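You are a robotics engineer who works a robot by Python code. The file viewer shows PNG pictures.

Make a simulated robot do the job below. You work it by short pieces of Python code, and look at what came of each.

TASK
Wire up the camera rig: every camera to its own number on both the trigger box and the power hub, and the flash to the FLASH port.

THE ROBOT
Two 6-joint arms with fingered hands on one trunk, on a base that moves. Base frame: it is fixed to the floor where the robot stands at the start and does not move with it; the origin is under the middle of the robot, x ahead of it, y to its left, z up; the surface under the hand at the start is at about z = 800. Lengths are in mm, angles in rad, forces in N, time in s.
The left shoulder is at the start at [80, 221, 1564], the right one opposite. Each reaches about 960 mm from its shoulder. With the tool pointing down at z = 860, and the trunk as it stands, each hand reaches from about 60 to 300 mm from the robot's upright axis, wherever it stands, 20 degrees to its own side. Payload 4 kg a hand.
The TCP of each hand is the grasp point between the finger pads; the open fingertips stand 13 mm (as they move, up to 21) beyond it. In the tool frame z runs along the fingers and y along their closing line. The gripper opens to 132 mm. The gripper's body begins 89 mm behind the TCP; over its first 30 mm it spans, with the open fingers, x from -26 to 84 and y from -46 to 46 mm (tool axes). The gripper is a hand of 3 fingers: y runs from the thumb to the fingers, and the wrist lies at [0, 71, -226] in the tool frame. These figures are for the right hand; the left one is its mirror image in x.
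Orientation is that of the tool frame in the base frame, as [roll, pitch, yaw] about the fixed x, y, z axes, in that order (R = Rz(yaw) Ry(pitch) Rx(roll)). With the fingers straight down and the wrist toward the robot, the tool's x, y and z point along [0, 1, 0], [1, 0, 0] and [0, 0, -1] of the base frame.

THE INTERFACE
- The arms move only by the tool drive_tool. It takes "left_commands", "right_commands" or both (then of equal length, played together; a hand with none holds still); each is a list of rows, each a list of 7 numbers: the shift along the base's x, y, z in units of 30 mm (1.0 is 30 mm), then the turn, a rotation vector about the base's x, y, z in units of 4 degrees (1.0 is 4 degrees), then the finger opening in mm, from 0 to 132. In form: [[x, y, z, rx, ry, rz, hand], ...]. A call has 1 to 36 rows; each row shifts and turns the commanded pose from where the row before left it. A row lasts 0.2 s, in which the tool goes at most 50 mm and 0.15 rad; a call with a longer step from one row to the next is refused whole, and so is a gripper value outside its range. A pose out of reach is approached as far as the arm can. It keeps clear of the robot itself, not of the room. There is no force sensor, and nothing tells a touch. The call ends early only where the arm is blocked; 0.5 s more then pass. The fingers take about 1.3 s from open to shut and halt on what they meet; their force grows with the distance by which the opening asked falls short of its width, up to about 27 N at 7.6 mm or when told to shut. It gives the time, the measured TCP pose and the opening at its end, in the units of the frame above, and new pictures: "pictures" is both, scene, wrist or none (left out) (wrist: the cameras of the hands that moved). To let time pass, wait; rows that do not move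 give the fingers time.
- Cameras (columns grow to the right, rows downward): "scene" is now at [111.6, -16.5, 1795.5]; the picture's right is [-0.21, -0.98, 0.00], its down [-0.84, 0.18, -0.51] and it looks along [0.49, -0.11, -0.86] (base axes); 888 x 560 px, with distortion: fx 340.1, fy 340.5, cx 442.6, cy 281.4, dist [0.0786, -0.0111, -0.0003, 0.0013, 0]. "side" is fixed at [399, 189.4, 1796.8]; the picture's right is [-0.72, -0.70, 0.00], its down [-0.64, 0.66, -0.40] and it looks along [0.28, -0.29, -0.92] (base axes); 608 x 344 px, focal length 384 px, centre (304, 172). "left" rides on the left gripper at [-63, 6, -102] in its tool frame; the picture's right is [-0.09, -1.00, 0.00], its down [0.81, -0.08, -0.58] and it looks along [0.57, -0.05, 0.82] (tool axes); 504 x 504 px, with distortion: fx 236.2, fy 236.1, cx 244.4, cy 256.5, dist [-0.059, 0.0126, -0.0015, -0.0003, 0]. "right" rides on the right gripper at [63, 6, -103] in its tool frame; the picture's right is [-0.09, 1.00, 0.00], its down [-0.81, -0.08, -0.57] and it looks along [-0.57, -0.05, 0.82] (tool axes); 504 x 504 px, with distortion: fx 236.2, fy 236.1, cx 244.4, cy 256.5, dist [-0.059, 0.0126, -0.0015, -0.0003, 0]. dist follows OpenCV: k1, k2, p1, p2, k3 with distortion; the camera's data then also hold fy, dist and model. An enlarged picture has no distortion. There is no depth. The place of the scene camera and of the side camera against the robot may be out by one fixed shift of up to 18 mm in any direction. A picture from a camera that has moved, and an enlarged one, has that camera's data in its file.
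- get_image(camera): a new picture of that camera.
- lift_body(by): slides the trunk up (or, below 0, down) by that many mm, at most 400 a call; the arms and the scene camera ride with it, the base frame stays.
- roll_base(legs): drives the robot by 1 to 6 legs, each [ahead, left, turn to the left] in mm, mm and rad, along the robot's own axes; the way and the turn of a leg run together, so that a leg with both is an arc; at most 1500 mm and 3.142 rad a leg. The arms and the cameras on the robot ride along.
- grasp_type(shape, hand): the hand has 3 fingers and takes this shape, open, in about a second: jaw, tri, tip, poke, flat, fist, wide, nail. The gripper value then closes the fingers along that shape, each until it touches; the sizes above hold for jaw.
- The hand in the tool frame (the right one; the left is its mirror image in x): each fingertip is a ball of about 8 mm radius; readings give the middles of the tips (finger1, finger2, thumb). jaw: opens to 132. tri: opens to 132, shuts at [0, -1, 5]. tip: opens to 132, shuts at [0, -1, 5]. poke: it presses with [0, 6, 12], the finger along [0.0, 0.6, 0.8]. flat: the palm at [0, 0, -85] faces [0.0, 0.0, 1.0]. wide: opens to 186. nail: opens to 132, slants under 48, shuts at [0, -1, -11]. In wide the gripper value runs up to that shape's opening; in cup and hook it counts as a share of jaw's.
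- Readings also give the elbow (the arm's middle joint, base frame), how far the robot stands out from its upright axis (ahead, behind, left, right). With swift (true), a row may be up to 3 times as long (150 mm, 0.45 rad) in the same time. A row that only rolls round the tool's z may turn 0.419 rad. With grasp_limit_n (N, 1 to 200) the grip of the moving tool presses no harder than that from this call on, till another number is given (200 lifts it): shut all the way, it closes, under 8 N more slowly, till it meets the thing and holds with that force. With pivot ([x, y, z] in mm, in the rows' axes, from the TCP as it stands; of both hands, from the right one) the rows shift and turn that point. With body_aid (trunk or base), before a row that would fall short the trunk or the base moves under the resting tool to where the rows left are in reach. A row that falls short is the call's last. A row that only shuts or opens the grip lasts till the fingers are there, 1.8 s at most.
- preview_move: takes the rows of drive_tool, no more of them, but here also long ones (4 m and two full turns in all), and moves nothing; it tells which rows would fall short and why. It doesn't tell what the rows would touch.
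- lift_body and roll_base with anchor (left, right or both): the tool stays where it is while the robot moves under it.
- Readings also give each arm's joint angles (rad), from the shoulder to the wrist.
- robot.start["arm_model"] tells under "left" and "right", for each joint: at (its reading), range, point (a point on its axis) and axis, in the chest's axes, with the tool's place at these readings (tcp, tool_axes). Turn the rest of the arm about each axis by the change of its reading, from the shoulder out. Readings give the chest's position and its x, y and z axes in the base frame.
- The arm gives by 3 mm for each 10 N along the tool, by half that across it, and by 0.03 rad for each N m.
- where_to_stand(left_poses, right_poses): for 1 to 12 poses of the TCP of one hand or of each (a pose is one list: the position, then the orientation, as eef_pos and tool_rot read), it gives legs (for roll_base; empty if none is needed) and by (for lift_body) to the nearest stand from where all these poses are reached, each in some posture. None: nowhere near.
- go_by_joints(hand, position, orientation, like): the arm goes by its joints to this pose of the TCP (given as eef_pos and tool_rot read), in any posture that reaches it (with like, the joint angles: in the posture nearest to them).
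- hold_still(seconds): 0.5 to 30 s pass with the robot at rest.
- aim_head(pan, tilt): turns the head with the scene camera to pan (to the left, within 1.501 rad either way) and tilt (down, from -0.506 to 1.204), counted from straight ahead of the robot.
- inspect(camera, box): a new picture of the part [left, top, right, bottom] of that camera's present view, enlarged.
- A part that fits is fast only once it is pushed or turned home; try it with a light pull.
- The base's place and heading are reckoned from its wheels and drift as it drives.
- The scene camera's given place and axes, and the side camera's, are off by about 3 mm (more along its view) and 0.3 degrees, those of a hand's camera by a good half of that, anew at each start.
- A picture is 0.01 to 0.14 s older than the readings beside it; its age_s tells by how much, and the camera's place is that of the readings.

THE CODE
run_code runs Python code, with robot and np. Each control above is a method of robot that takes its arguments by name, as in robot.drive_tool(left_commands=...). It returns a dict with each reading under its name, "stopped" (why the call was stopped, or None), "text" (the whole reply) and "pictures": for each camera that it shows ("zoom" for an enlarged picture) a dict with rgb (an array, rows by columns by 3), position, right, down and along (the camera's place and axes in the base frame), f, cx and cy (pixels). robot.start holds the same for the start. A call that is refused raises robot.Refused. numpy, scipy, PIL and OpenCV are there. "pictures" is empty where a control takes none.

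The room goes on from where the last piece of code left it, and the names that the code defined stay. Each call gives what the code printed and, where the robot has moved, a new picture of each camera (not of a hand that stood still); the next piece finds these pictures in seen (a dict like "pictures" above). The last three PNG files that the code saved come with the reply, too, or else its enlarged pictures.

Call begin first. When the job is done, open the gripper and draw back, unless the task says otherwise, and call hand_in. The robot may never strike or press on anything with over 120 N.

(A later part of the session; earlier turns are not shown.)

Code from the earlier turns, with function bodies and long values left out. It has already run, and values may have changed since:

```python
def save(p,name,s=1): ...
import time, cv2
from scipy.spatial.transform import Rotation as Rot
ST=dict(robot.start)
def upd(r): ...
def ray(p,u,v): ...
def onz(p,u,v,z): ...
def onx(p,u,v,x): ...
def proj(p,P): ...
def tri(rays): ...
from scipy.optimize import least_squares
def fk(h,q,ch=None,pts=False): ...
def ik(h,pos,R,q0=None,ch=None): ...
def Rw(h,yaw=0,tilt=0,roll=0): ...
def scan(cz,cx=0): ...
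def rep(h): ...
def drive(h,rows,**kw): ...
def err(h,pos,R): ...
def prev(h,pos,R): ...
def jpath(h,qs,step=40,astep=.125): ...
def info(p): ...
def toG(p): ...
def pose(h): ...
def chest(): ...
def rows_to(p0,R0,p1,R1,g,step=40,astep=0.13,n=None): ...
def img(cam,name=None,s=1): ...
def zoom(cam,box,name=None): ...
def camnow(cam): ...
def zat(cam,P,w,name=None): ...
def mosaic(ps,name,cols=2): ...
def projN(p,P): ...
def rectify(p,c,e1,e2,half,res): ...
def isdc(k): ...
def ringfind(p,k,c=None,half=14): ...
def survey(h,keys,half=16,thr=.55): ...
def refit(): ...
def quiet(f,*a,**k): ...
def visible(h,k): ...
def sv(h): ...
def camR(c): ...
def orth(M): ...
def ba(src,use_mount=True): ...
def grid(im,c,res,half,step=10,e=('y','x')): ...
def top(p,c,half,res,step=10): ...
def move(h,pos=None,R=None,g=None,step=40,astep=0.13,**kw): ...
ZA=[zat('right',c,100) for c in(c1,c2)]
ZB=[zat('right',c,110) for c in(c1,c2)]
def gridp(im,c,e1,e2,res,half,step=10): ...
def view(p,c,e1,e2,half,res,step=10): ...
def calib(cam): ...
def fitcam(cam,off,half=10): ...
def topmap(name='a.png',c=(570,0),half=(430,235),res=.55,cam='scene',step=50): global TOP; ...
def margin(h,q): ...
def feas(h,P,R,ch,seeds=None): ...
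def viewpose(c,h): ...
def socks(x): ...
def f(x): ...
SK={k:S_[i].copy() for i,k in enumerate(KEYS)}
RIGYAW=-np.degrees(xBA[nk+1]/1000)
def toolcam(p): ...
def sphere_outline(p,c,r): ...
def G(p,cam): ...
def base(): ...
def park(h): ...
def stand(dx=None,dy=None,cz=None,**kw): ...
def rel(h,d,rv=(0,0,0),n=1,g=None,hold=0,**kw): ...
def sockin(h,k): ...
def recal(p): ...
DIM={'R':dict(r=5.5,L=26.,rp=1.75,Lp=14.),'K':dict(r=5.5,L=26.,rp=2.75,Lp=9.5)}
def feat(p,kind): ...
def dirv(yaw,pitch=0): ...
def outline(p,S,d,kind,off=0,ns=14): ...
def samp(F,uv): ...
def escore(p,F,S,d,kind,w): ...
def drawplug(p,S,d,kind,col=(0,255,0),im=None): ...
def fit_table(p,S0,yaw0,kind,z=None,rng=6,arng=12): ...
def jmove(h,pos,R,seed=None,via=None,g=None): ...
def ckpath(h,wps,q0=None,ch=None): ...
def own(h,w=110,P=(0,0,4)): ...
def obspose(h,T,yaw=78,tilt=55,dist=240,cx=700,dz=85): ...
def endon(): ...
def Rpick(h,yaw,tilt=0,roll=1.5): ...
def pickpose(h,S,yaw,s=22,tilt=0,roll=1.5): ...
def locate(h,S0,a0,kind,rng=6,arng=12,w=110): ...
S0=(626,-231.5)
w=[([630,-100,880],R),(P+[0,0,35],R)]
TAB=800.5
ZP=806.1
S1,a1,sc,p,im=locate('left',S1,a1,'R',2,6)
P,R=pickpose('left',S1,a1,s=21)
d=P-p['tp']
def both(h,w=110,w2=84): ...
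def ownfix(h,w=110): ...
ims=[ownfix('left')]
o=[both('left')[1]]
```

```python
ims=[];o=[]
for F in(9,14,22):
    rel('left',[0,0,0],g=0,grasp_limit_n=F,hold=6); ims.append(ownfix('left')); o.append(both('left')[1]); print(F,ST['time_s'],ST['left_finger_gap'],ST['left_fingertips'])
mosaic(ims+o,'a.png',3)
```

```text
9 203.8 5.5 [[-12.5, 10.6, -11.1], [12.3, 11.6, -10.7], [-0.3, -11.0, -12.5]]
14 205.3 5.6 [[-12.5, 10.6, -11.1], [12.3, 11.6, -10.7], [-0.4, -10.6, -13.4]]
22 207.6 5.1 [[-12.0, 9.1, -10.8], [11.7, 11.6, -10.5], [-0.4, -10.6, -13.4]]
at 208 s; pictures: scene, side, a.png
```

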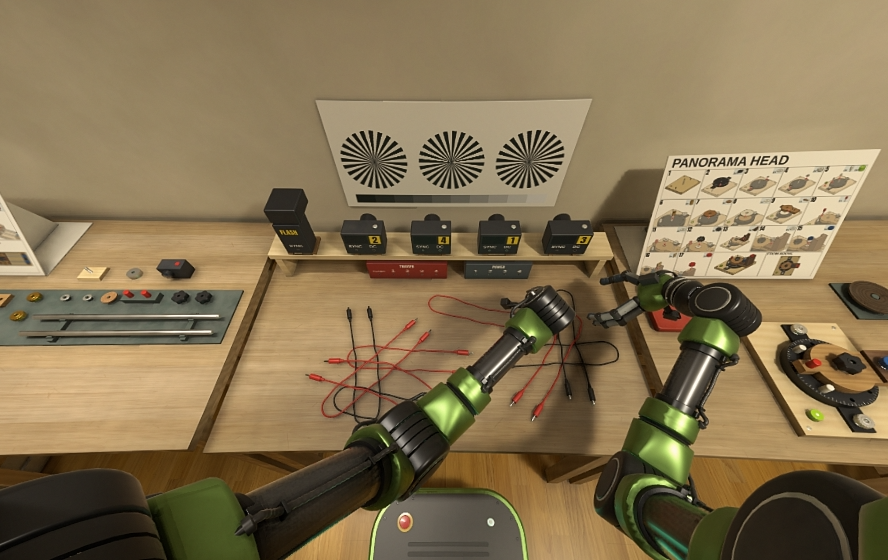

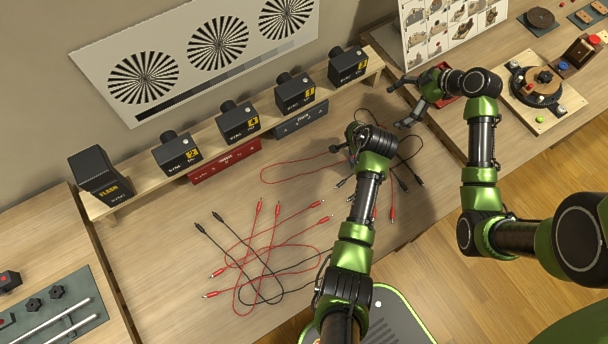

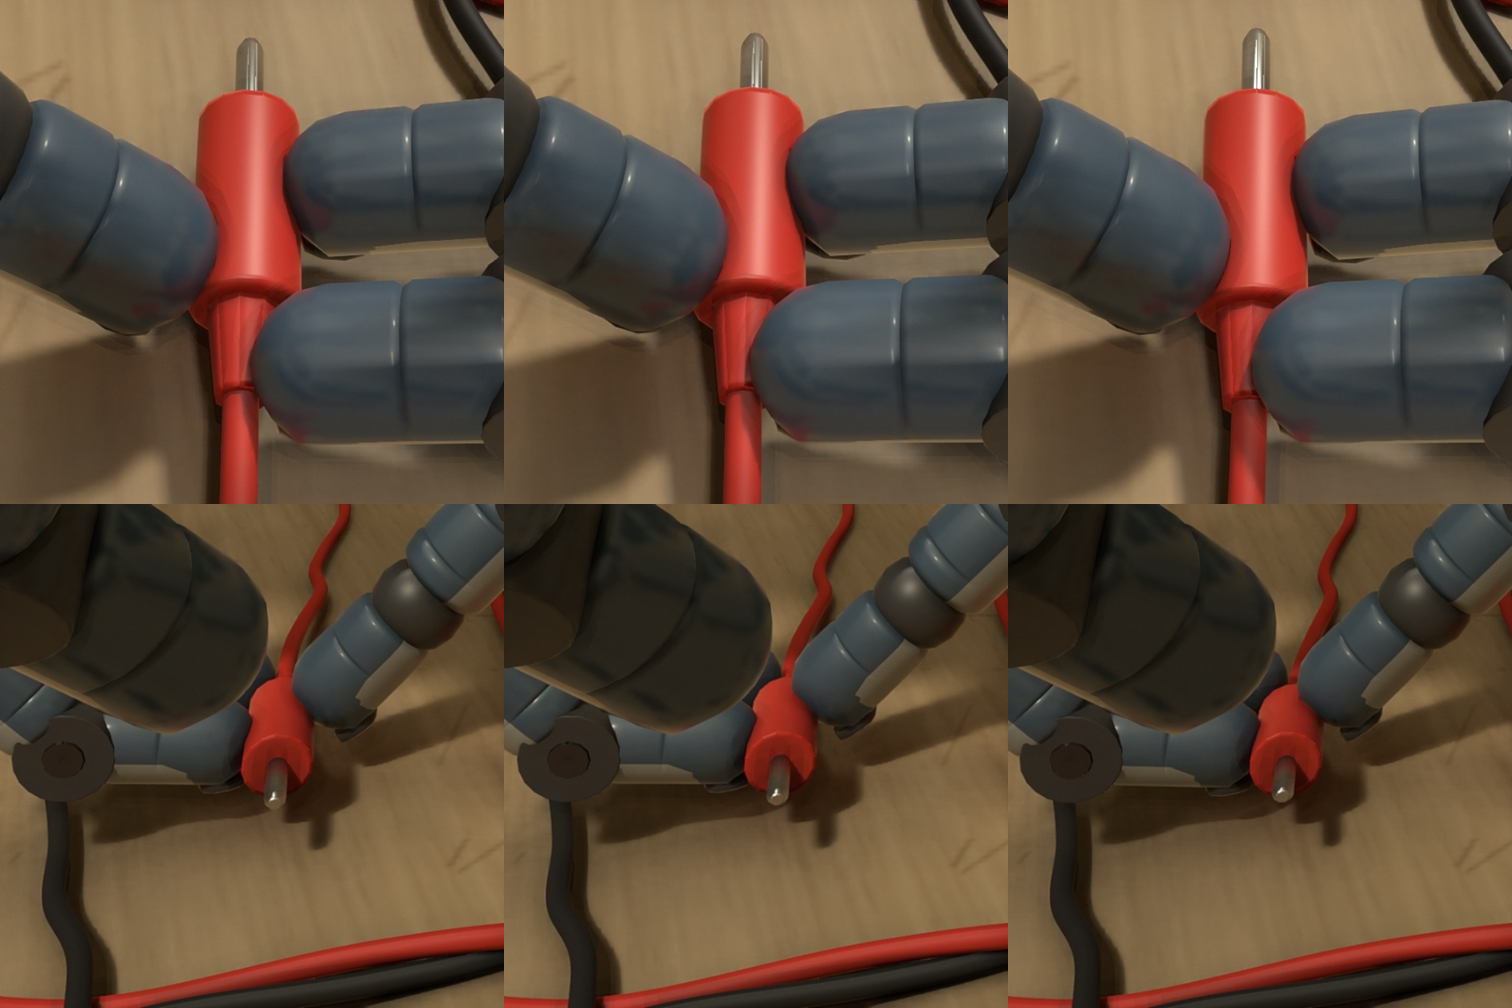

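```python
rel('left',[0,0,-5],hold=1,grasp_limit_n=5); rel('left',[0,0,0],g=22,hold=1); rel('left',[0,0,10],hold=2)
ZC=798.0
def pickpose(h,S,yaw,s=21,tilt=2,roll=0):
    R=Rpick(h,yaw,tilt,roll); c=np.array([S[0],S[1],0])-s*dirv(yaw)
    P=c-R@[0,-.3,-7.5]; P[2]=ZC+12*np.sin(np.radians(tilt))
    return P,R
def grab(h,S1,a1,kind,s=21,tilt=2,roll=0,F=5,press=2.0):
    """from about 12 mm above: servo, set the nails down, shut, lift a little"""
    ims=[]
    for i in range(3):
        S1,a1,sc,p,im=locate(h,S1,a1,kind,2,6); P,R=pickpose(h,S1,a1,s,tilt,roll); d=P-p['tp']
        rv=np.degrees(Rot.from_matrix(R@p['tR'].T).as_rotvec()); print('grab',S1,round(a1,1),round(sc,2),d,rv)
        if i==0: ims.append(im)
        if i>0 and np.linalg.norm(d[:2])<1. and np.linalg.norm(rv)<2: break
        rel(h,d+[0,0,4],rv,n=max(2,int(np.linalg.norm(rv)/6)+1),hold=3)
    else:
        S1,a1,sc,p,im=locate(h,S1,a1,kind,2,6); P,R=pickpose(h,S1,a1,s,tilt,roll); d=P-p['tp']
    rel(h,[d[0]*.7,d[1]*.7,d[2]-press],n=2,hold=3); print('down',pose(h)[0])
    rel(h,[0,0,0],g=0,grasp_limit_n=F,hold=1); ims.append(ownfix(h))
    rel(h,[0,0,16],n=3,hold=2); ims.append(ownfix(h)); print('gap',ST[h+'_finger_gap'],ST[h+'_fingertips'])
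    return ims
S1,a1,sc,p,im=locate('left',S1,a1,'R'); ims=grab('left',S1,a1,'R')
def held(h): return ST[h+'_finger_gap']>2.5
def carry(h,wps,step=15,astep=.07):
    print('path',ckpath(h,wps))
    for a,b in wps:
        r=move(h,a,b,step=step,astep=astep); print(pose(h)[0],ST[h+'_finger_gap'])
        if not held(h) or r.get('off'): print('LOST or OFF'); return False
    return True
ok=carry('left',[(pose('left')[0]+[0,0,22],Rw('left',-100,2)),([670,-100,835],Rw('left',-70,2)),([700,20,835],Rw('left',-35,2)),([715,147,830],Rw('left',-4,3))])
ims.append(ownfix('left')); mosaic(ims,'a.png',4)
```

```text
grab [ 628.87 -230.16  806.1 ] -98.2 0.7 [ -1.7   -1.85 -12.39] [-1.88  1.89  6.56]
grab [ 628.3  -231.43  806.1 ] -97.9 0.65 [-0.35 -1.49 -4.9 ] [ 0.11 -0.12  0.33]
grab [ 628.19 -229.03  806.1 ] -98.0 0.71 [ 1.    1.14 -2.27] [-0.   -0.29 -0.27]
down [ 630.61 -209.62  798.9 ]
gap 4.1 [[-12.1, 8.6, -10.3], [12.1, 10.5, -10.3], [0.1, -12.2, -12.6]]
path (np.float64(0.18), array([-0.27,  0.44,  0.  ,  1.35, -0.72, -1.83, -1.53]))
[ 629.73 -207.16  834.5 ] 4.1
[ 671.27 -103.1   834.7 ] 3.9
[698.69  20.89 835.4 ] 3.9
[715.07 147.79 830.  ] 3.9
at 226 s; pictures: scene, left, side
```

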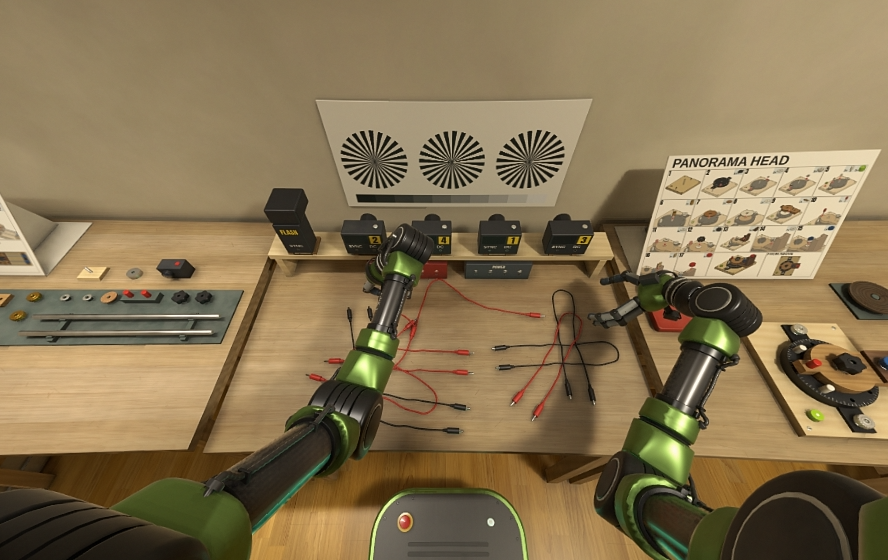

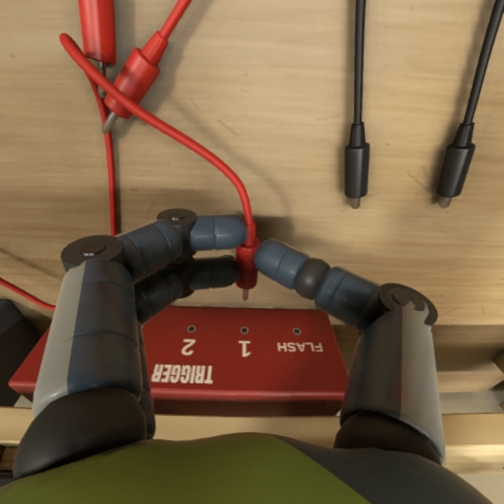

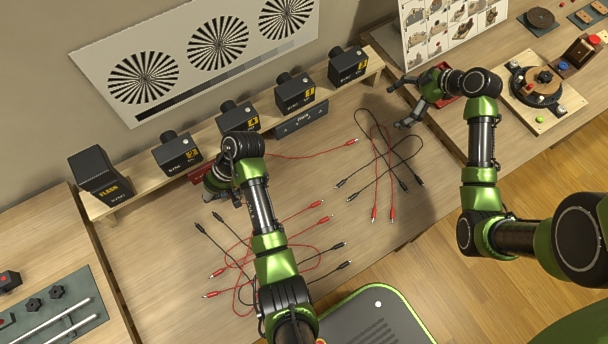

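```python
P,R=obspose('right',SK['t1'],yaw=78,tilt=55,dist=260,cx=690,dz=75); print(P)
w=[([640,-250,930],Rw('right',65,45)),(P,R)]; print(ckpath('right',w))
for a,b in w: move('right',a,b,g=10)
rel('left',[25,0,-8],n=3,hold=3)
tp,tR=pose('left'); po=zat('right',tp+[30,0,5],90); pw=own('left',120,P=(12,0,-6))
mosaic([ims[1],ims[2],ims[3],pw,po],'a.png',3); rep('left')
```

```text
[721.54   5.96 891.68]
(np.float64(0.03), array([-0.14,  0.16,  0.  ,  1.66,  0.53, -0.81, -2.58]))
left pos [741.49 146.68 822.6 ] gap 3.8 q [-0.26  0.5   0.    1.24 -0.71 -1.78 -1.5 ] t 231.2
at 231 s; pictures: scene, right, left, side, a.png
```

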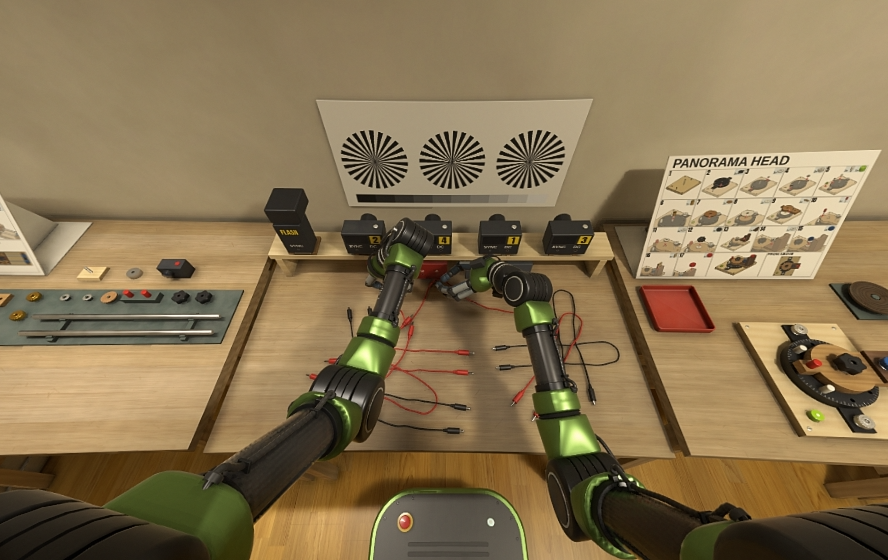

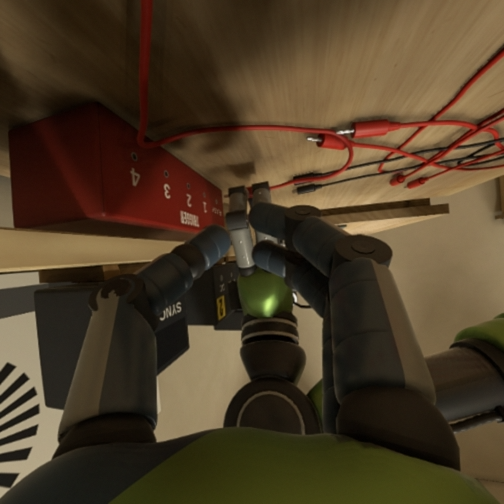

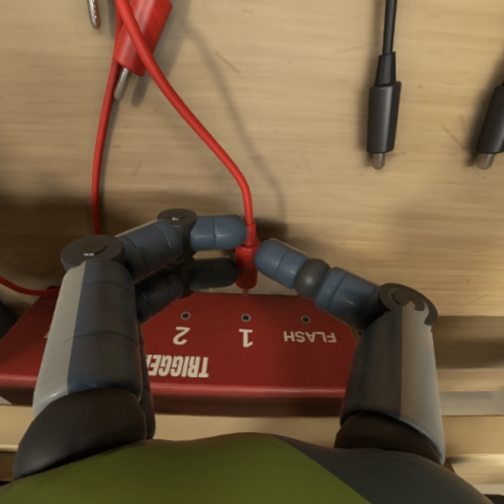

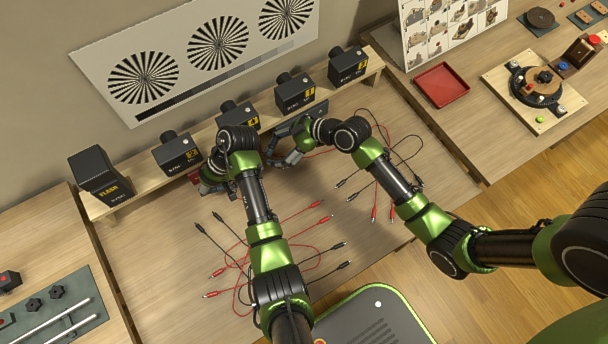

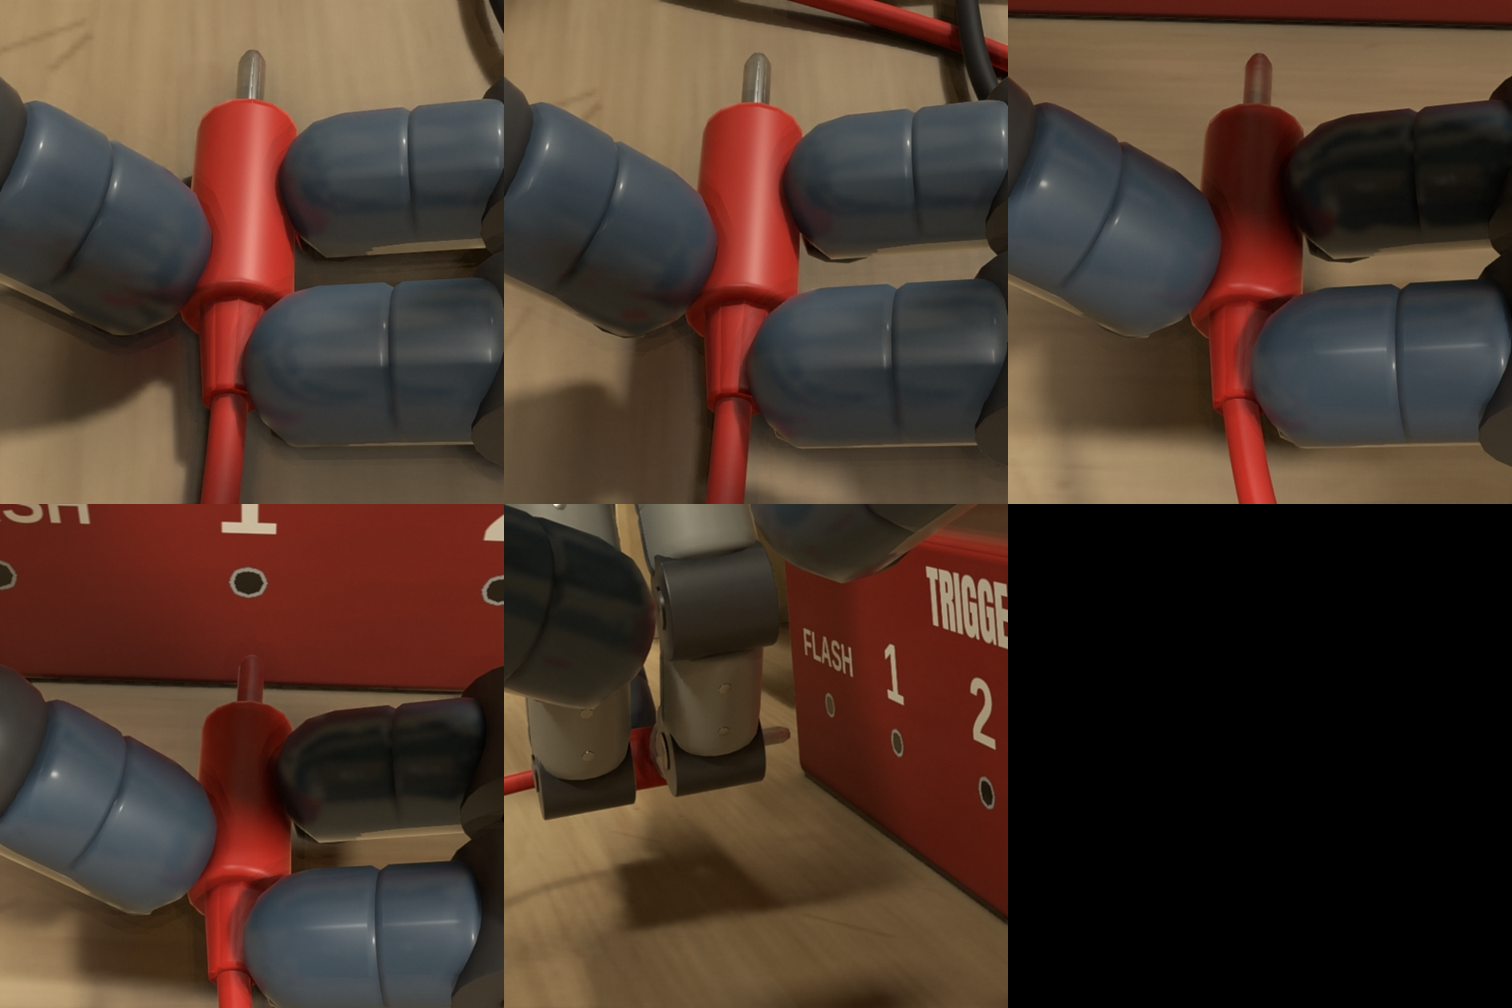

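```python
DIM={'R':dict(r=5.5,L=26.,rp=1.75,Lp=14.,rr=2.3,Lr=36.),'K':dict(r=5.5,L=25.,rp=2.75,Lp=9.5,rr=2.3,Lr=35.)}
def frame(p,S,d):
    v=p['position']-S; va=v@d; vp=v-va*d; L=np.linalg.norm(vp); e1=vp/L; return va,L,e1,np.cross(d,e1)
def modelpts(p,S,d,D,sel):
    """list of (3D point, 3D second point giving the outward direction, weight); sel picks the parts"""
    va,L,e1,e2=frame(p,S,d); A=[];T=[];W=[]
    def side(r0,r1,s0,s1,n,sg,w=1):
        for t in np.linspace(0,1,n):
            r=r0+(r1-r0)*t; ph=np.arccos(r/L); nn=np.cos(ph)*e1+sg*np.sin(ph)*e2
            A.append(S+(s0+(s1-s0)*t)*d+r*nn);T.append(d*(s1-s0)/abs(s1-s0)+nn*(r1-r0)/abs(s1-s0));W.append(w)
    def arc(r,s,angs,w=1):
        for a in np.radians(angs):
            A.append(S+s*d+r*(np.cos(a)*e1+np.sin(a)*e2));T.append(-np.sin(a)*e1+np.cos(a)*e2);W.append(w)
    for it in sel:
        if it[0]=='body': side(D['r'],D['r'],it[2],it[3],max(2,int(abs(it[3]-it[2])/1.2)),it[1])
        if it[0]=='pin':
            for sg in(1,-1): side(D['rp'],D['rp'],it[1],it[2],5,sg,1.5)
        if it[0]=='front': arc(D['r'],0,it[1])
        if it[0]=='relend': arc(D['rr'],-D['Lr'],it[1],1.5)
        if it[0]=='rel': side(3.45,D['rr']+.1,-D['L']-2,-D['Lr']+.7,5,it[1],.5)
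        if it[0]=='tip':
            c=S+(D['Lp']-D['rt'])*d; v=p['position']-c; v/=np.linalg.norm(v); f_=d-(d@v)*v; f_/=np.linalg.norm(f_); g_=np.cross(v,f_)
            for a in np.radians([-40,-25,-10,0,10,25,40]):
                A.append(c+D['rt']*(np.cos(a)*f_+np.sin(a)*g_));T.append(-np.sin(a)*f_+np.cos(a)*g_);W.append(1.5)
    return np.array(A),np.array(T),np.array(W)
DIM['R']['rt']=1.2; DIM['K']['rt']=2.2
def logimg(p):
    if 'LI' not in p: p['LI']=np.sqrt(cv2.GaussianBlur(p['rgb'].astype(np.float32),(0,0),.9)+4)
    return p['LI']
def edges(p,A,T,w,sig):
    uv=projN(p,A); t=projN(p,A+.2*T)-uv; t/=np.linalg.norm(t,axis=1)[:,None]; n=np.c_[-t[:,1],t[:,0]]
    sc=p['f']/((A-p['position'])@p['along']); o=np.arange(-w,w+1e-6,.025)
    X=uv[:,None,None,:]+(o[None,:,None,None]*sc[:,None,None,None])*n[:,None,None,:]+np.array([-2,0,2])[None,None,:,None]*t[:,None,None,:]
    LI=logimg(p); g=0
    for c in range(3):
        v1=samp(LI[...,c],X+n[:,None,None,:]*.8).mean(-1); v0=samp(LI[...,c],X-n[:,None,None,:]*.8).mean(-1); g=g+(v1-v0)**2
    g=np.sqrt(g); gw=np.minimum(g,1.2+.15*g)*np.exp(-.5*(o/sig)**2); i=gw.argmax(1); s=g[np.arange(len(A)),i]
    return uv+(o[i]*sc)[:,None]*n,n,sc,s
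def rapid(views,S,yaw,pitch,kind,prior,sched=((1.6,1.2),(1.,.7),(.6,.4),(.4,.3)),free=()):
    """views: [(picture, parts)], prior: sigmas of (x,y,z,yaw,pitch) about the start"""
    D0=DIM[kind]; x0=np.r_[S,yaw,pitch,[D0[k] for k in free]].astype(float); x=x0.copy(); pr=np.r_[prior,[1.]*len(free)]
    def DD(x): return {**D0,**dict(zip(free,x[5:]))}
    for w,sig in sched:
        E=[edges(p,*modelpts(p,x[:3],dirv(x[3],x[4]),DD(x),sel)[:2],w,sig) for p,sel in views]
        def f(x):
            r=[]
            for (p,sel),(uv,n,sc,s) in zip(views,E):
                A,T,W=modelpts(p,x[:3],dirv(x[3],x[4]),DD(x),sel); r.append(((projN(p,A)-uv)*n).sum(1)/sc*W*np.clip((s-.08)/.35,0,1)/(.12+.1*w))
            return np.r_[np.concatenate(r),(x-x0)/pr*.5]
        sol=least_squares(f,x,loss='cauchy'); x=sol.x
    ims=[]
    for (p,sel),(uv,n,sc,s) in zip(views,E):
        im=p['rgb'].copy(); A,T,W=modelpts(p,x[:3],dirv(x[3],x[4]),DD(x),sel)
        for q in projN(p,A): cv2.circle(im,(int(round(q[0]*16)),int(round(q[1]*16))),20,(0,255,0),-1,cv2.LINE_AA,4)
        ims.append(im)
    return x,float(np.mean(np.abs(sol.fun[:-len(x)])<1)),ims
FULL=[('body',1,-1.5,-23),('body',-1,-1.5,-23),('pin',4,10),('tip',),('front',[-70,-55,-40,-25,25,40,55,70]),('relend',[-30,0,30]),('rel',1),('rel',-1)]
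FULLK=[('body',1,-1.5,-22),('body',-1,-1.5,-22),('pin',3,6.5),('tip',),('front',[-70,-55,-40,40,55,70]),('relend',[-30,0,30]),('rel',1),('rel',-1)]
out=[]
for i,(S0,a,kind,sel) in enumerate((((520.9,-48.6,806.1),-94,'R',FULL),((531.7,-125,806.1),95,'K',FULLK))):
    for Zs in(ZA,ZB):
        p=recal(Zs[i]); x,q,im=rapid([(p,sel)],S0,a,0,kind,[3,3,.01,5,.01],free=('r','Lp','rp','Lr')); print(kind,x,q); out+=im
mosaic(out,'a.png')
```

```text
R [521.08 -48.8  806.1  -94.18  -0.     5.95  12.94   1.73  36.45] 0.9166666666666666
R [520.48 -48.7  806.1  -94.02  -0.     5.95  13.07   1.77  36.48] 0.9583333333333334
K [ 532.84 -124.75  806.1    94.66   -0.      5.77    9.25    2.7    35.62] 0.9428571428571428
K [ 531.94 -124.98  806.1    95.75   -0.      6.16    9.46    2.31   35.61] 0.9142857142857143
at 231 s; pictures: a.png
```

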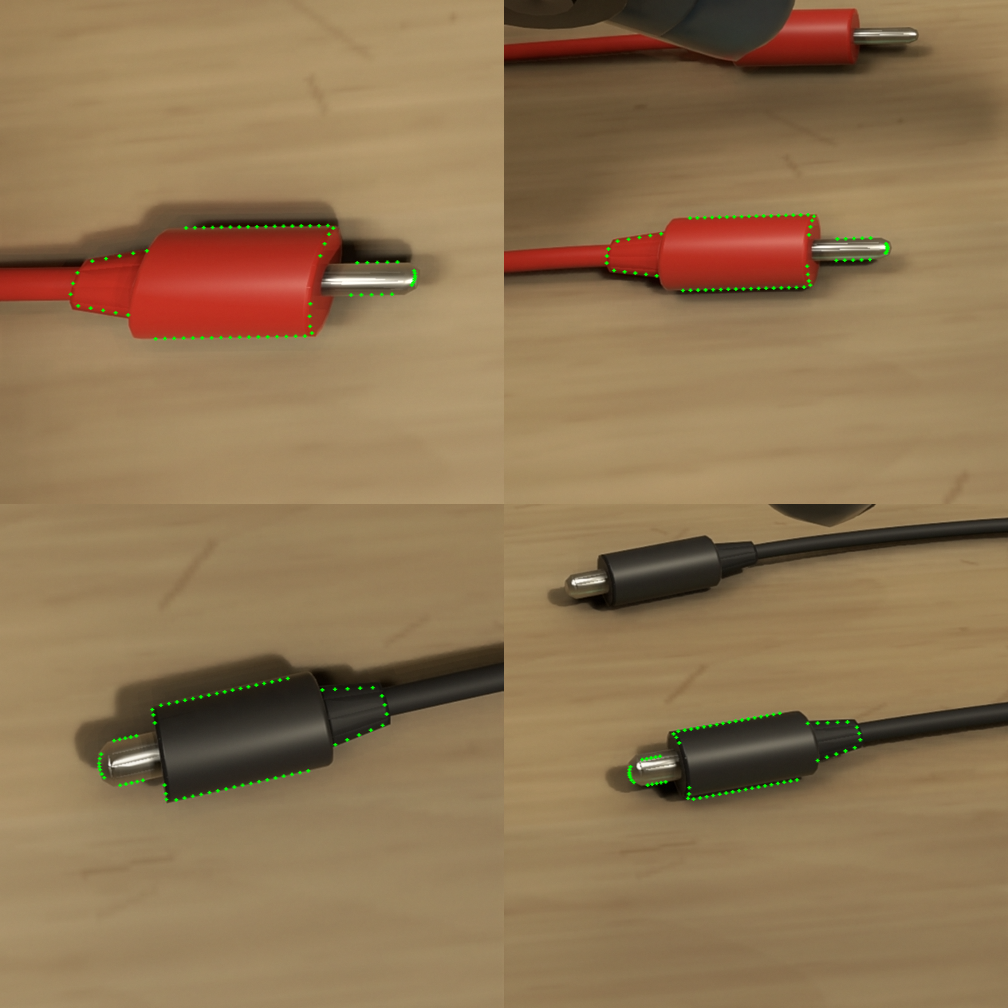

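```python
DIM['R'].update(r=5.9,Lp=13.7,Lr=36.4); DIM['K'].update(r=5.9,Lp=9.5,Lr=35.6)
OFF=np.zeros(3)   # true rig-frame place = reading + OFF (odometry drift)
def shifted(p,o):
    q=dict(p); q['position']=p['position']+o
    if 'tp' in q: q['tp']=p['tp']+o
    return q
def regcam(h,keys,half=7,thr=.6,sig=.7,verbose=False):
    obs=[]
    for k in keys:
        p=shifted(zat(h,SK[k]-OFF,84),OFF); P,s,im=ringfind(p,k,half=half)
        if verbose: print(' ring',k,P-SK[k],round(s,2))
        if s>thr: d=P-p['position']; obs.append((k,d/np.linalg.norm(d)))
    A=np.eye(3)/sig**2; b=np.zeros(3)
    for k,d in obs:
        M=(np.eye(3)-np.outer(d,d))/(.05 if k==keys[0] else .15)**2; A+=M; b+=M@(SK[k]-p['position'])
    return OFF+np.linalg.solve(A,b),[k for k,d in obs]
def fwd(h): return np.array([1.,0,0])*(1 if h=='left' else -1)
def ownsel(h,kind):
    t=1 if h=='left' else -1   # side sign of the thumb, set from the geometry below
    return [('pin',7,10.5) if kind=='R' else ('pin',5.5,7),('tip',),('front',[-70,-58,-46,-34,34,46,58,70]),('body',-t,-1,-11),('body',t,-1,-3.5),('body',t,-17,-23),('relend',[0,-25*t,-50*t]),('rel',-t)]
def inworld(pt,tp,tR):
    q=dict(pt); q['position']=tp+tR@pt['position']
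    for k in('right','down','along'): q[k]=tR@pt[k]
    return q
o1,k1=regcam('left',['t1','tF','t2'],verbose=True); o2,k2=regcam('right',['t1','tF','t2'],verbose=True); print(o1,o2)
pw=shifted(own('left',120,P=(12,0,-6)),o1); po=shifted(zat('right',pw['tp']+[30,0,5],84),o2)
pin=inworld(ims[3],pw['tp'],pw['tR'])
S0=pw['tp']+pw['tR']@[21,0,-7]
x,q,im=rapid([(pin,ownsel('left','R')),(po,[('tip',),('pin',9.5,11)])],S0,-1.5,1,'R',[2,2,2,4,4]); print(x,q)
print('tool frame',pw['tR'].T@(x[:3]-pw['tp']),pw['tR'].T@dirv(x[3],x[4]))
x1,q,im1=rapid([(pin,ownsel('left','R'))],S0,-1.5,1,'R',[2,2,2,4,4]); print('own only',x1,q)
mosaic(im+im1,'a.png',3)
```

```text
ring t1 [ 0.   -0.15  0.78] 0.9
 ring tF [ 0.   -0.29  0.85] 0.88
 ring t2 [ 0.   -0.04  0.81] 0.9
 ring t1 [ 0.    1.14 -0.87] 0.74
 ring tF [ 0.    1.15 -0.87] 0.54
 ring t2 [ 0.    0.85 -0.76] 0.81
[-0.38  0.15 -0.5 ] [ 0.48 -0.03  0.54]
[762.76 146.7  829.08  -1.02   2.2 ] 1.0
tool frame [21.85 -0.81 -5.7 ] [ 1.   -0.05  0.01]
own only [763.79 146.72 828.1   -1.01   3.26] 1.0
at 231 s; pictures: a.png
```

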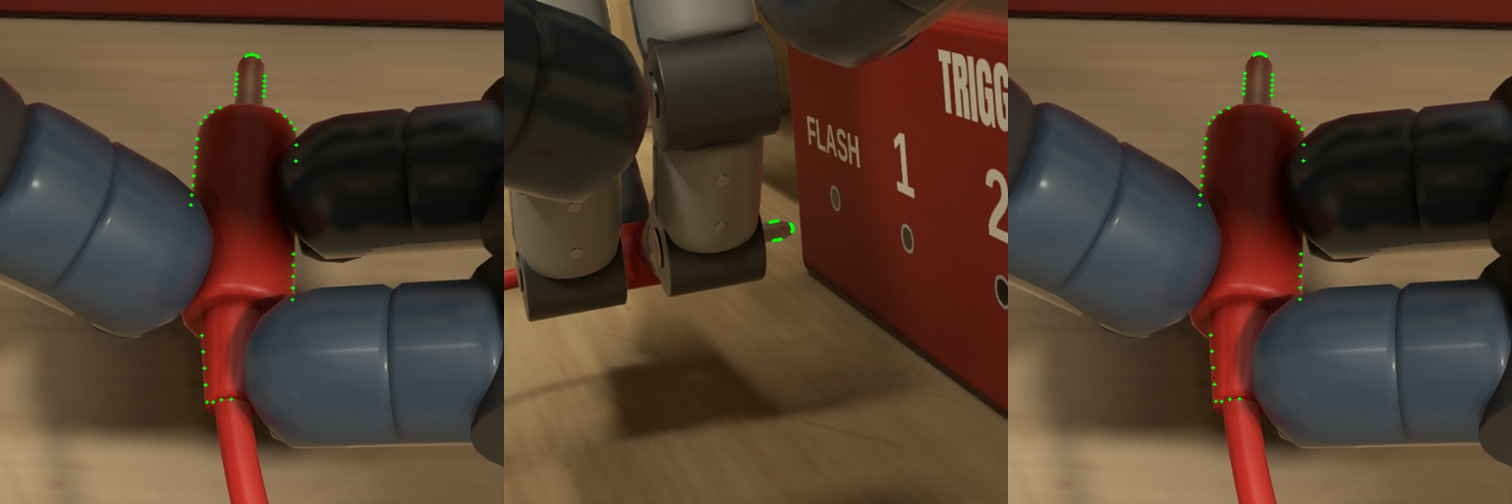

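```python
HELD={}
def sethold(h,kind,x,tp,tR): HELD[h]=dict(kind=kind,S=tR.T@(x[:3]-tp),d=tR.T@dirv(x[3],x[4]))
sethold('left','R',x,pw['tp'],pw['tR'])
NB={'tF':['t1'],'t1':['tF','t2'],'t2':['t1','t3'],'t3':['t2','t4'],'t4':['t3'],'p1':['p2'],'p2':['p1','p3'],'p3':['p2','p4'],'p4':['p3'],'Fs':[]}
for c in '1234': NB['c%ss'%c]=['c%sd'%c]; NB['c%sd'%c]=['c%ss'%c]
DONE=[]
AX=dirv(RIGYAW); LAT=dirv(RIGYAW+90)
def tiperr(h,k,keys=None):
    o,ks=regcam(h,keys or [k]+[n for n in NB[k] if n not in DONE]); p=zat(h,SK[k]-OFF,84); tp,tR=p['tp']+o,p['tR']; H=HELD[h]
    d=tR@H['d']; T=tp+tR@H['S']+DIM[H['kind']]['Lp']*d; e=T-SK[k]
    return np.array([e@AX,e@LAT,e[2]]),np.degrees([np.arctan2(d[1],d[0]),np.arcsin(d[2])]),ks,tp,tR
def servo(h,k,stand_off=6,tol=.4,it=7):
    for i in range(it):
        e,a,ks,tp,tR=tiperr(h,k); print('servo',e,a,ks)
        if k not in ks: print('ring not seen')
        if i>0 and np.hypot(e[1],e[2])<tol and abs(e[0]+stand_off)<2: return True
        dx=-stand_off-e[0]; gain=1 if np.hypot(e[1],e[2])>2 else .8
        if abs(dx)<1.5: dx=0
        d=dx*AX-gain*(e[1]*LAT+[0,0,e[2]]); rel(h,d,n=max(1,int(np.linalg.norm(d)/8)+1),hold=3)
    return False
servo('left','t1')
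def look(h,k,w=100):
    o='right' if h=='left' else 'left'
    return [zat(h,SK[k]-OFF-14*AX,w),zat(o,SK[k]-OFF-10*AX,84)]
L=look('left','t1'); mosaic(L,'a.png'); rep('left')
```

```text
servo [-24.39  -1.42   5.81] [-1.02  2.2 ] ['t1', 'tF', 't2']
servo [-6.62 -0.65  0.09] [-1.06  2.19] ['t1', 'tF', 't2']
servo [-6.45  0.19 -0.  ] [-0.99  2.19] ['t1', 'tF', 't2']
left pos [758.36 148.72 815.9 ] gap 3.8 q [-0.25  0.56  0.    1.13 -0.7  -1.74 -1.48] t 233.6
at 234 s; pictures: scene, left, side, a.png
```

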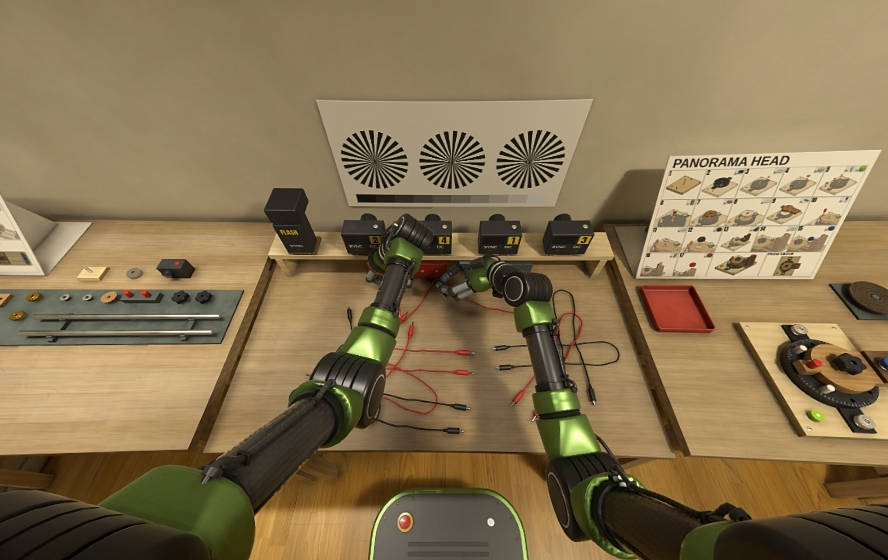

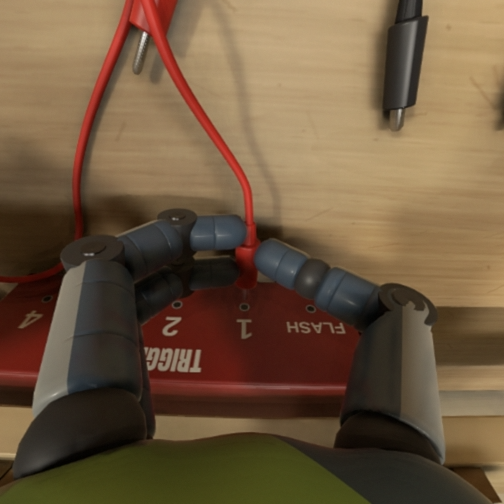

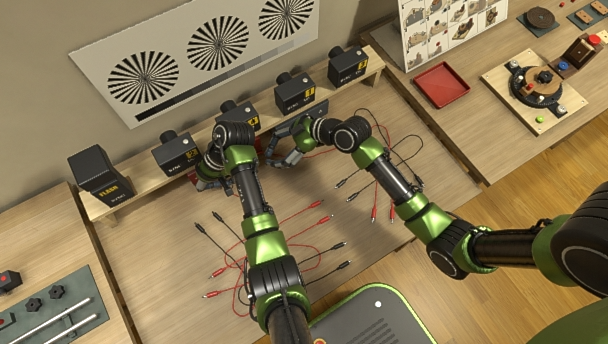

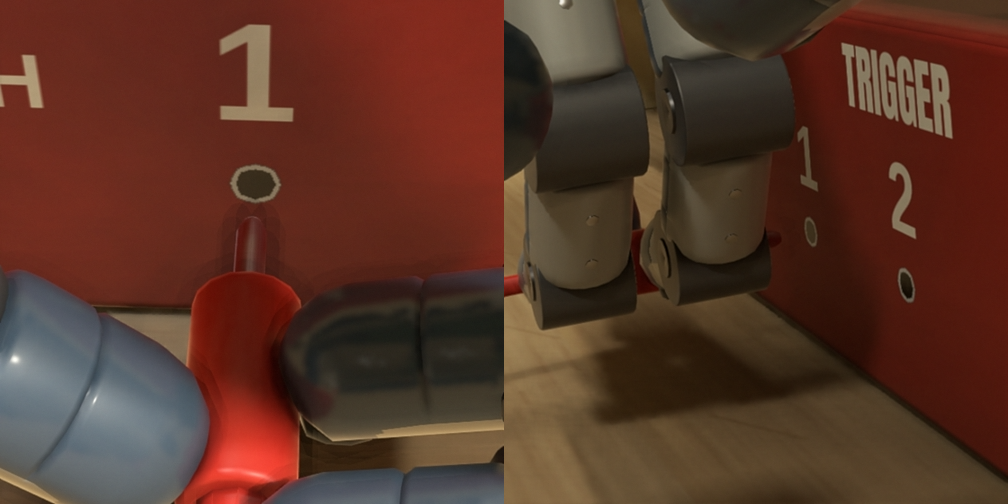

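```python
ims=[]
for d in(5,4,4):
    rel('left',d*AX,n=3,hold=3); e,a,ks,tp,tR=tiperr('left','t1',['tF','t2']); print(e,a,ks,ST['left_finger_gap']); ims.append(toolcam(zoom('left',[204,165,314,275])))
    ims.append(look('left','t1')[1])
mosaic(ims[0::2]+ims[1::2],'a.png',3)
```

```text
[-1.8   0.4   0.06] [-1.01  2.2 ] ['tF'] 3.8
[2.03 0.06 0.14] [-1.04  2.19] [] 4.1
[ 6.12  0.18 -0.26] [-1.    2.19] [] 3.4
at 238 s; pictures: scene, left, side, a.png
```

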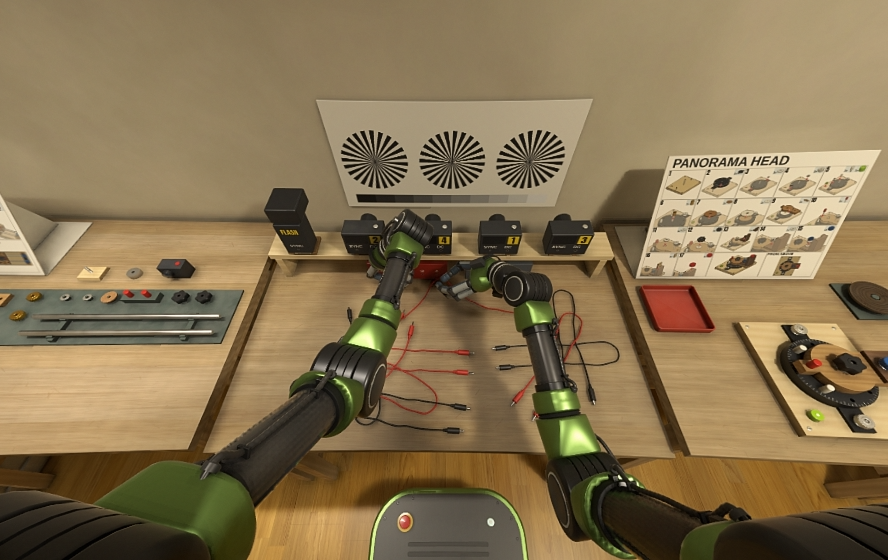

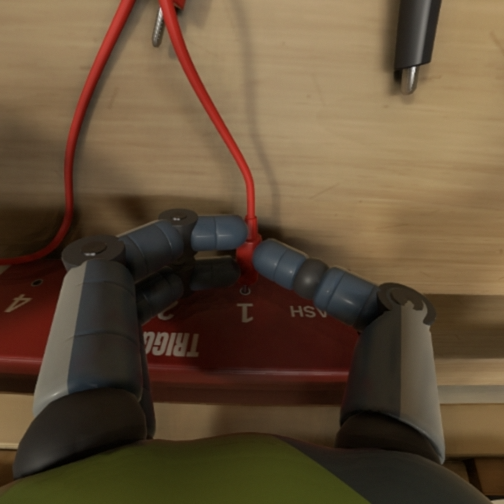

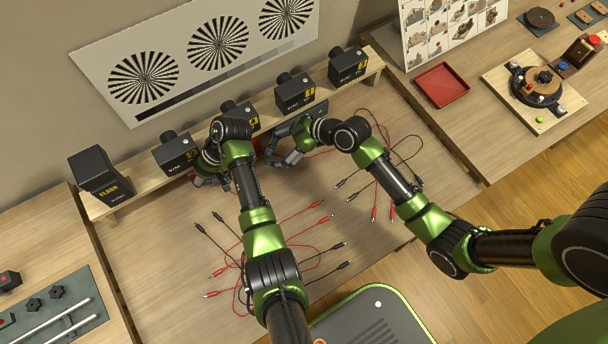

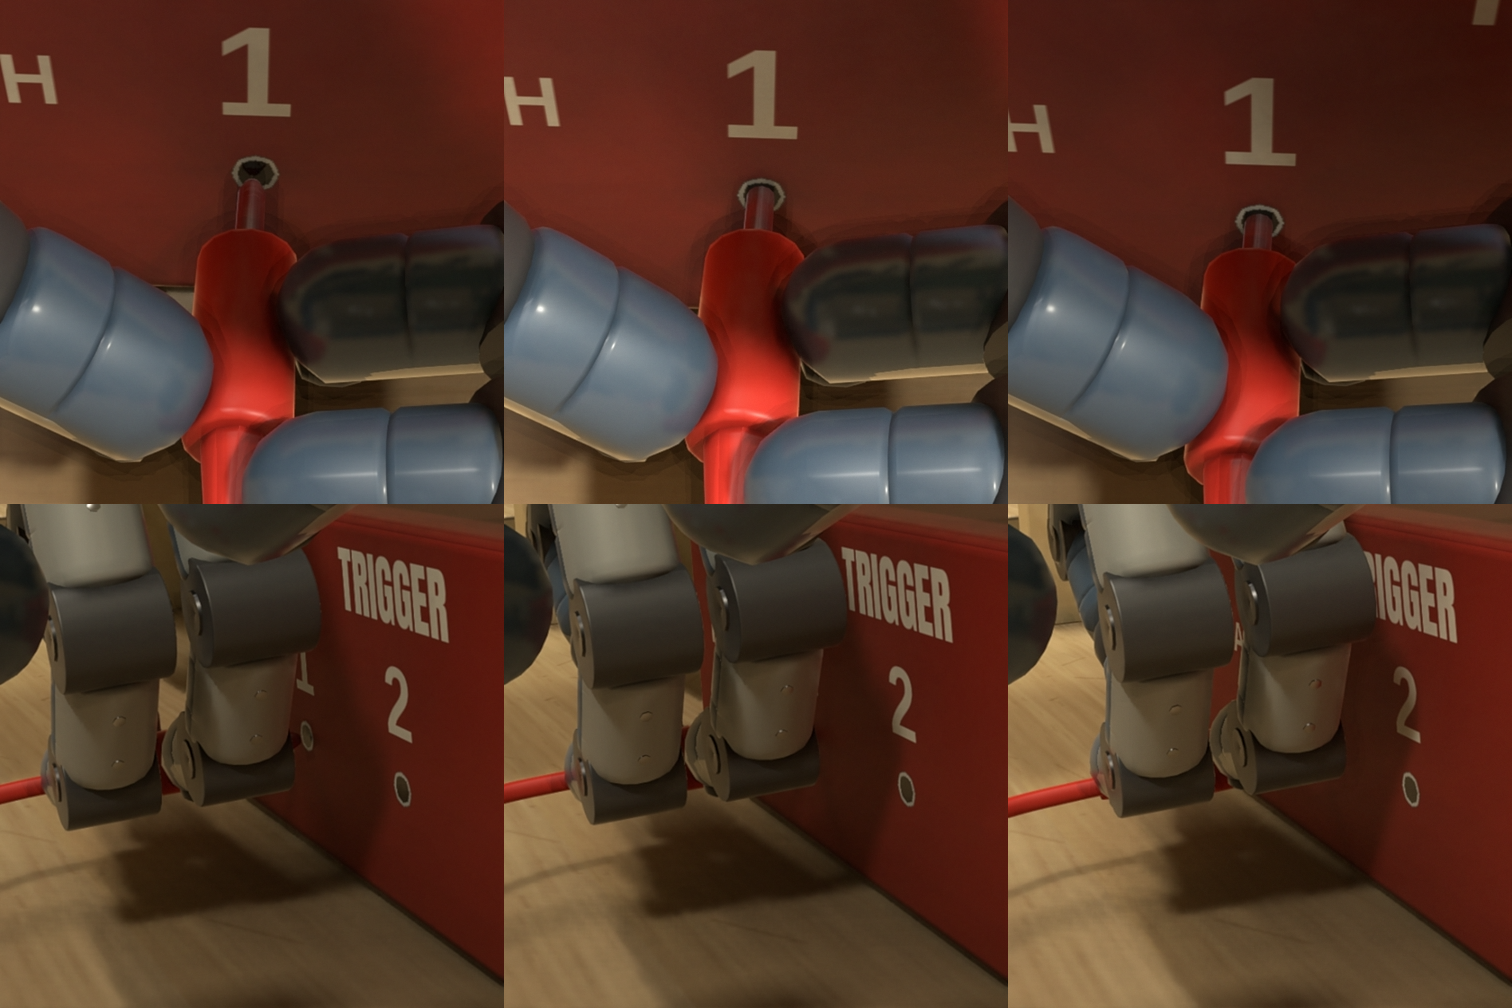

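```python
def ring_partial(p,k,c=None,half=5):
    """ring finder that only uses the ring's upper half"""
    c=np.array(SK[k] if c is None else c,float); res=.1
    im=rectify(p,c,[0,-1,0],[0,0,-1],half+5,res); g=cv2.GaussianBlur(im[...,1].astype(np.float32),(0,0),1)
    r=3.45 if isdc(k) else 2.5; n=int((r+1.2)/res); a=np.arange(-n,n+1)*res; rr=np.hypot(a[None],a[:,None])
    T=np.exp(-((rr-r)/.32)**2).astype(np.float32); mask=((a[:,None]<.3)&(abs(rr-r)<.9)).astype(np.float32)
    T=(T-(T*mask).sum()/mask.sum())*mask; M=cv2.matchTemplate(g,T,cv2.TM_CCORR); _,s,_,(j,i)=cv2.minMaxLoc(M)
    N=round((half+5)/res); cv2.circle(im,(j+n,i+n),3,(0,255,0),-1)
    return c+np.array([0,-(j+n-N)*res,-(i+n-N)*res]),s/np.abs(T).sum(),im
p=own('left',130,P=(4,0,-6)); P,s,im=ring_partial(p,'t1',half=3); print(P-SK['t1'],s)
d=(P-p['position']); d/=np.linalg.norm(d); e=SK['t1']-P; p=shifted(p,e-d*(e@d))
sel=[s_ for s_ in ownsel('left','R') if s_[0] not in('tip',)]; sel[0]=('pin',6.5,8)
S0=p['tp']+p['tR']@[19.3,-.8,-5.7]
x,q,ims=rapid([(p,sel)],S0,-2,4,'R',[2,2,2,4,5]); d=dirv(x[3],x[4]); print(x,q,'tip',x[:3]+13.7*d-SK['t1'])
mosaic([ims[0],zat('left',SK['t1']-8*AX,84),look('left','t1')[1]],'a.png',3)
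```

```text
[ 0.   0.  -1.3] 22.7424
[789.71 147.73 824.56  -2.34   0.55] 0.8780487804878049 tip [ 2.54 -0.37  0.89]
at 238 s; pictures: a.png
```

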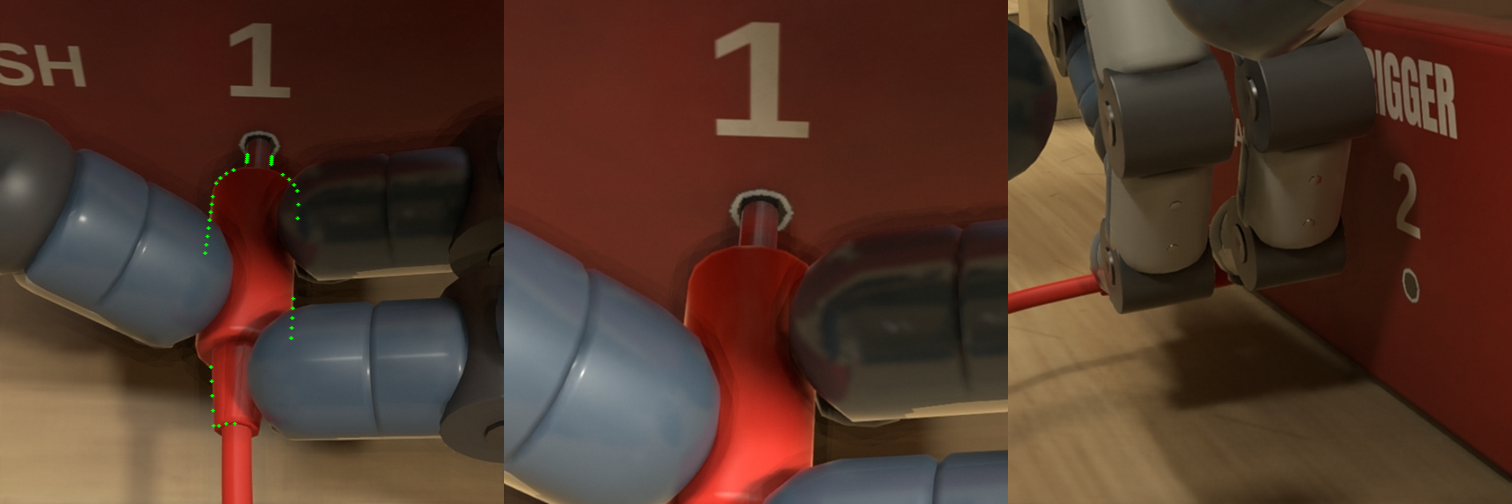

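```python
ims=[]
rel('left',[0,0,0],g=0,grasp_limit_n=15,hold=4)
for d in(0,2,2):
    if d: rel('left',d*AX,n=3,hold=3)
    e,a,ks,tp,tR=tiperr('left','t1',['tF','t2']); print(e,a,ks,ST['left_finger_gap'],ST['left_fingertips']); ims.append(toolcam(zoom('left',[194,175,324,305])))
    ims.append(look('left','t1')[1])
mosaic(ims[0::2]+ims[1::2],'a.png',3)
```

```text
[ 6.23  0.14 -0.37] [-1.    2.19] [] 3.4 [[-11.9, 7.5, -9.9], [12.9, 10.1, -10.2], [0.7, -10.2, -12.8]]
[ 7.03  0.06 -0.57] [-1.03  2.16] [] 3.1 [[-11.9, 7.5, -9.9], [12.9, 10.1, -10.2], [0.7, -10.2, -12.8]]
[ 8.84  0.1  -0.08] [-1.06  2.15] [] 3.0 [[-11.9, 7.5, -9.9], [12.9, 10.1, -10.2], [0.7, -10.2, -12.8]]
at 241 s; pictures: scene, side, a.png
```

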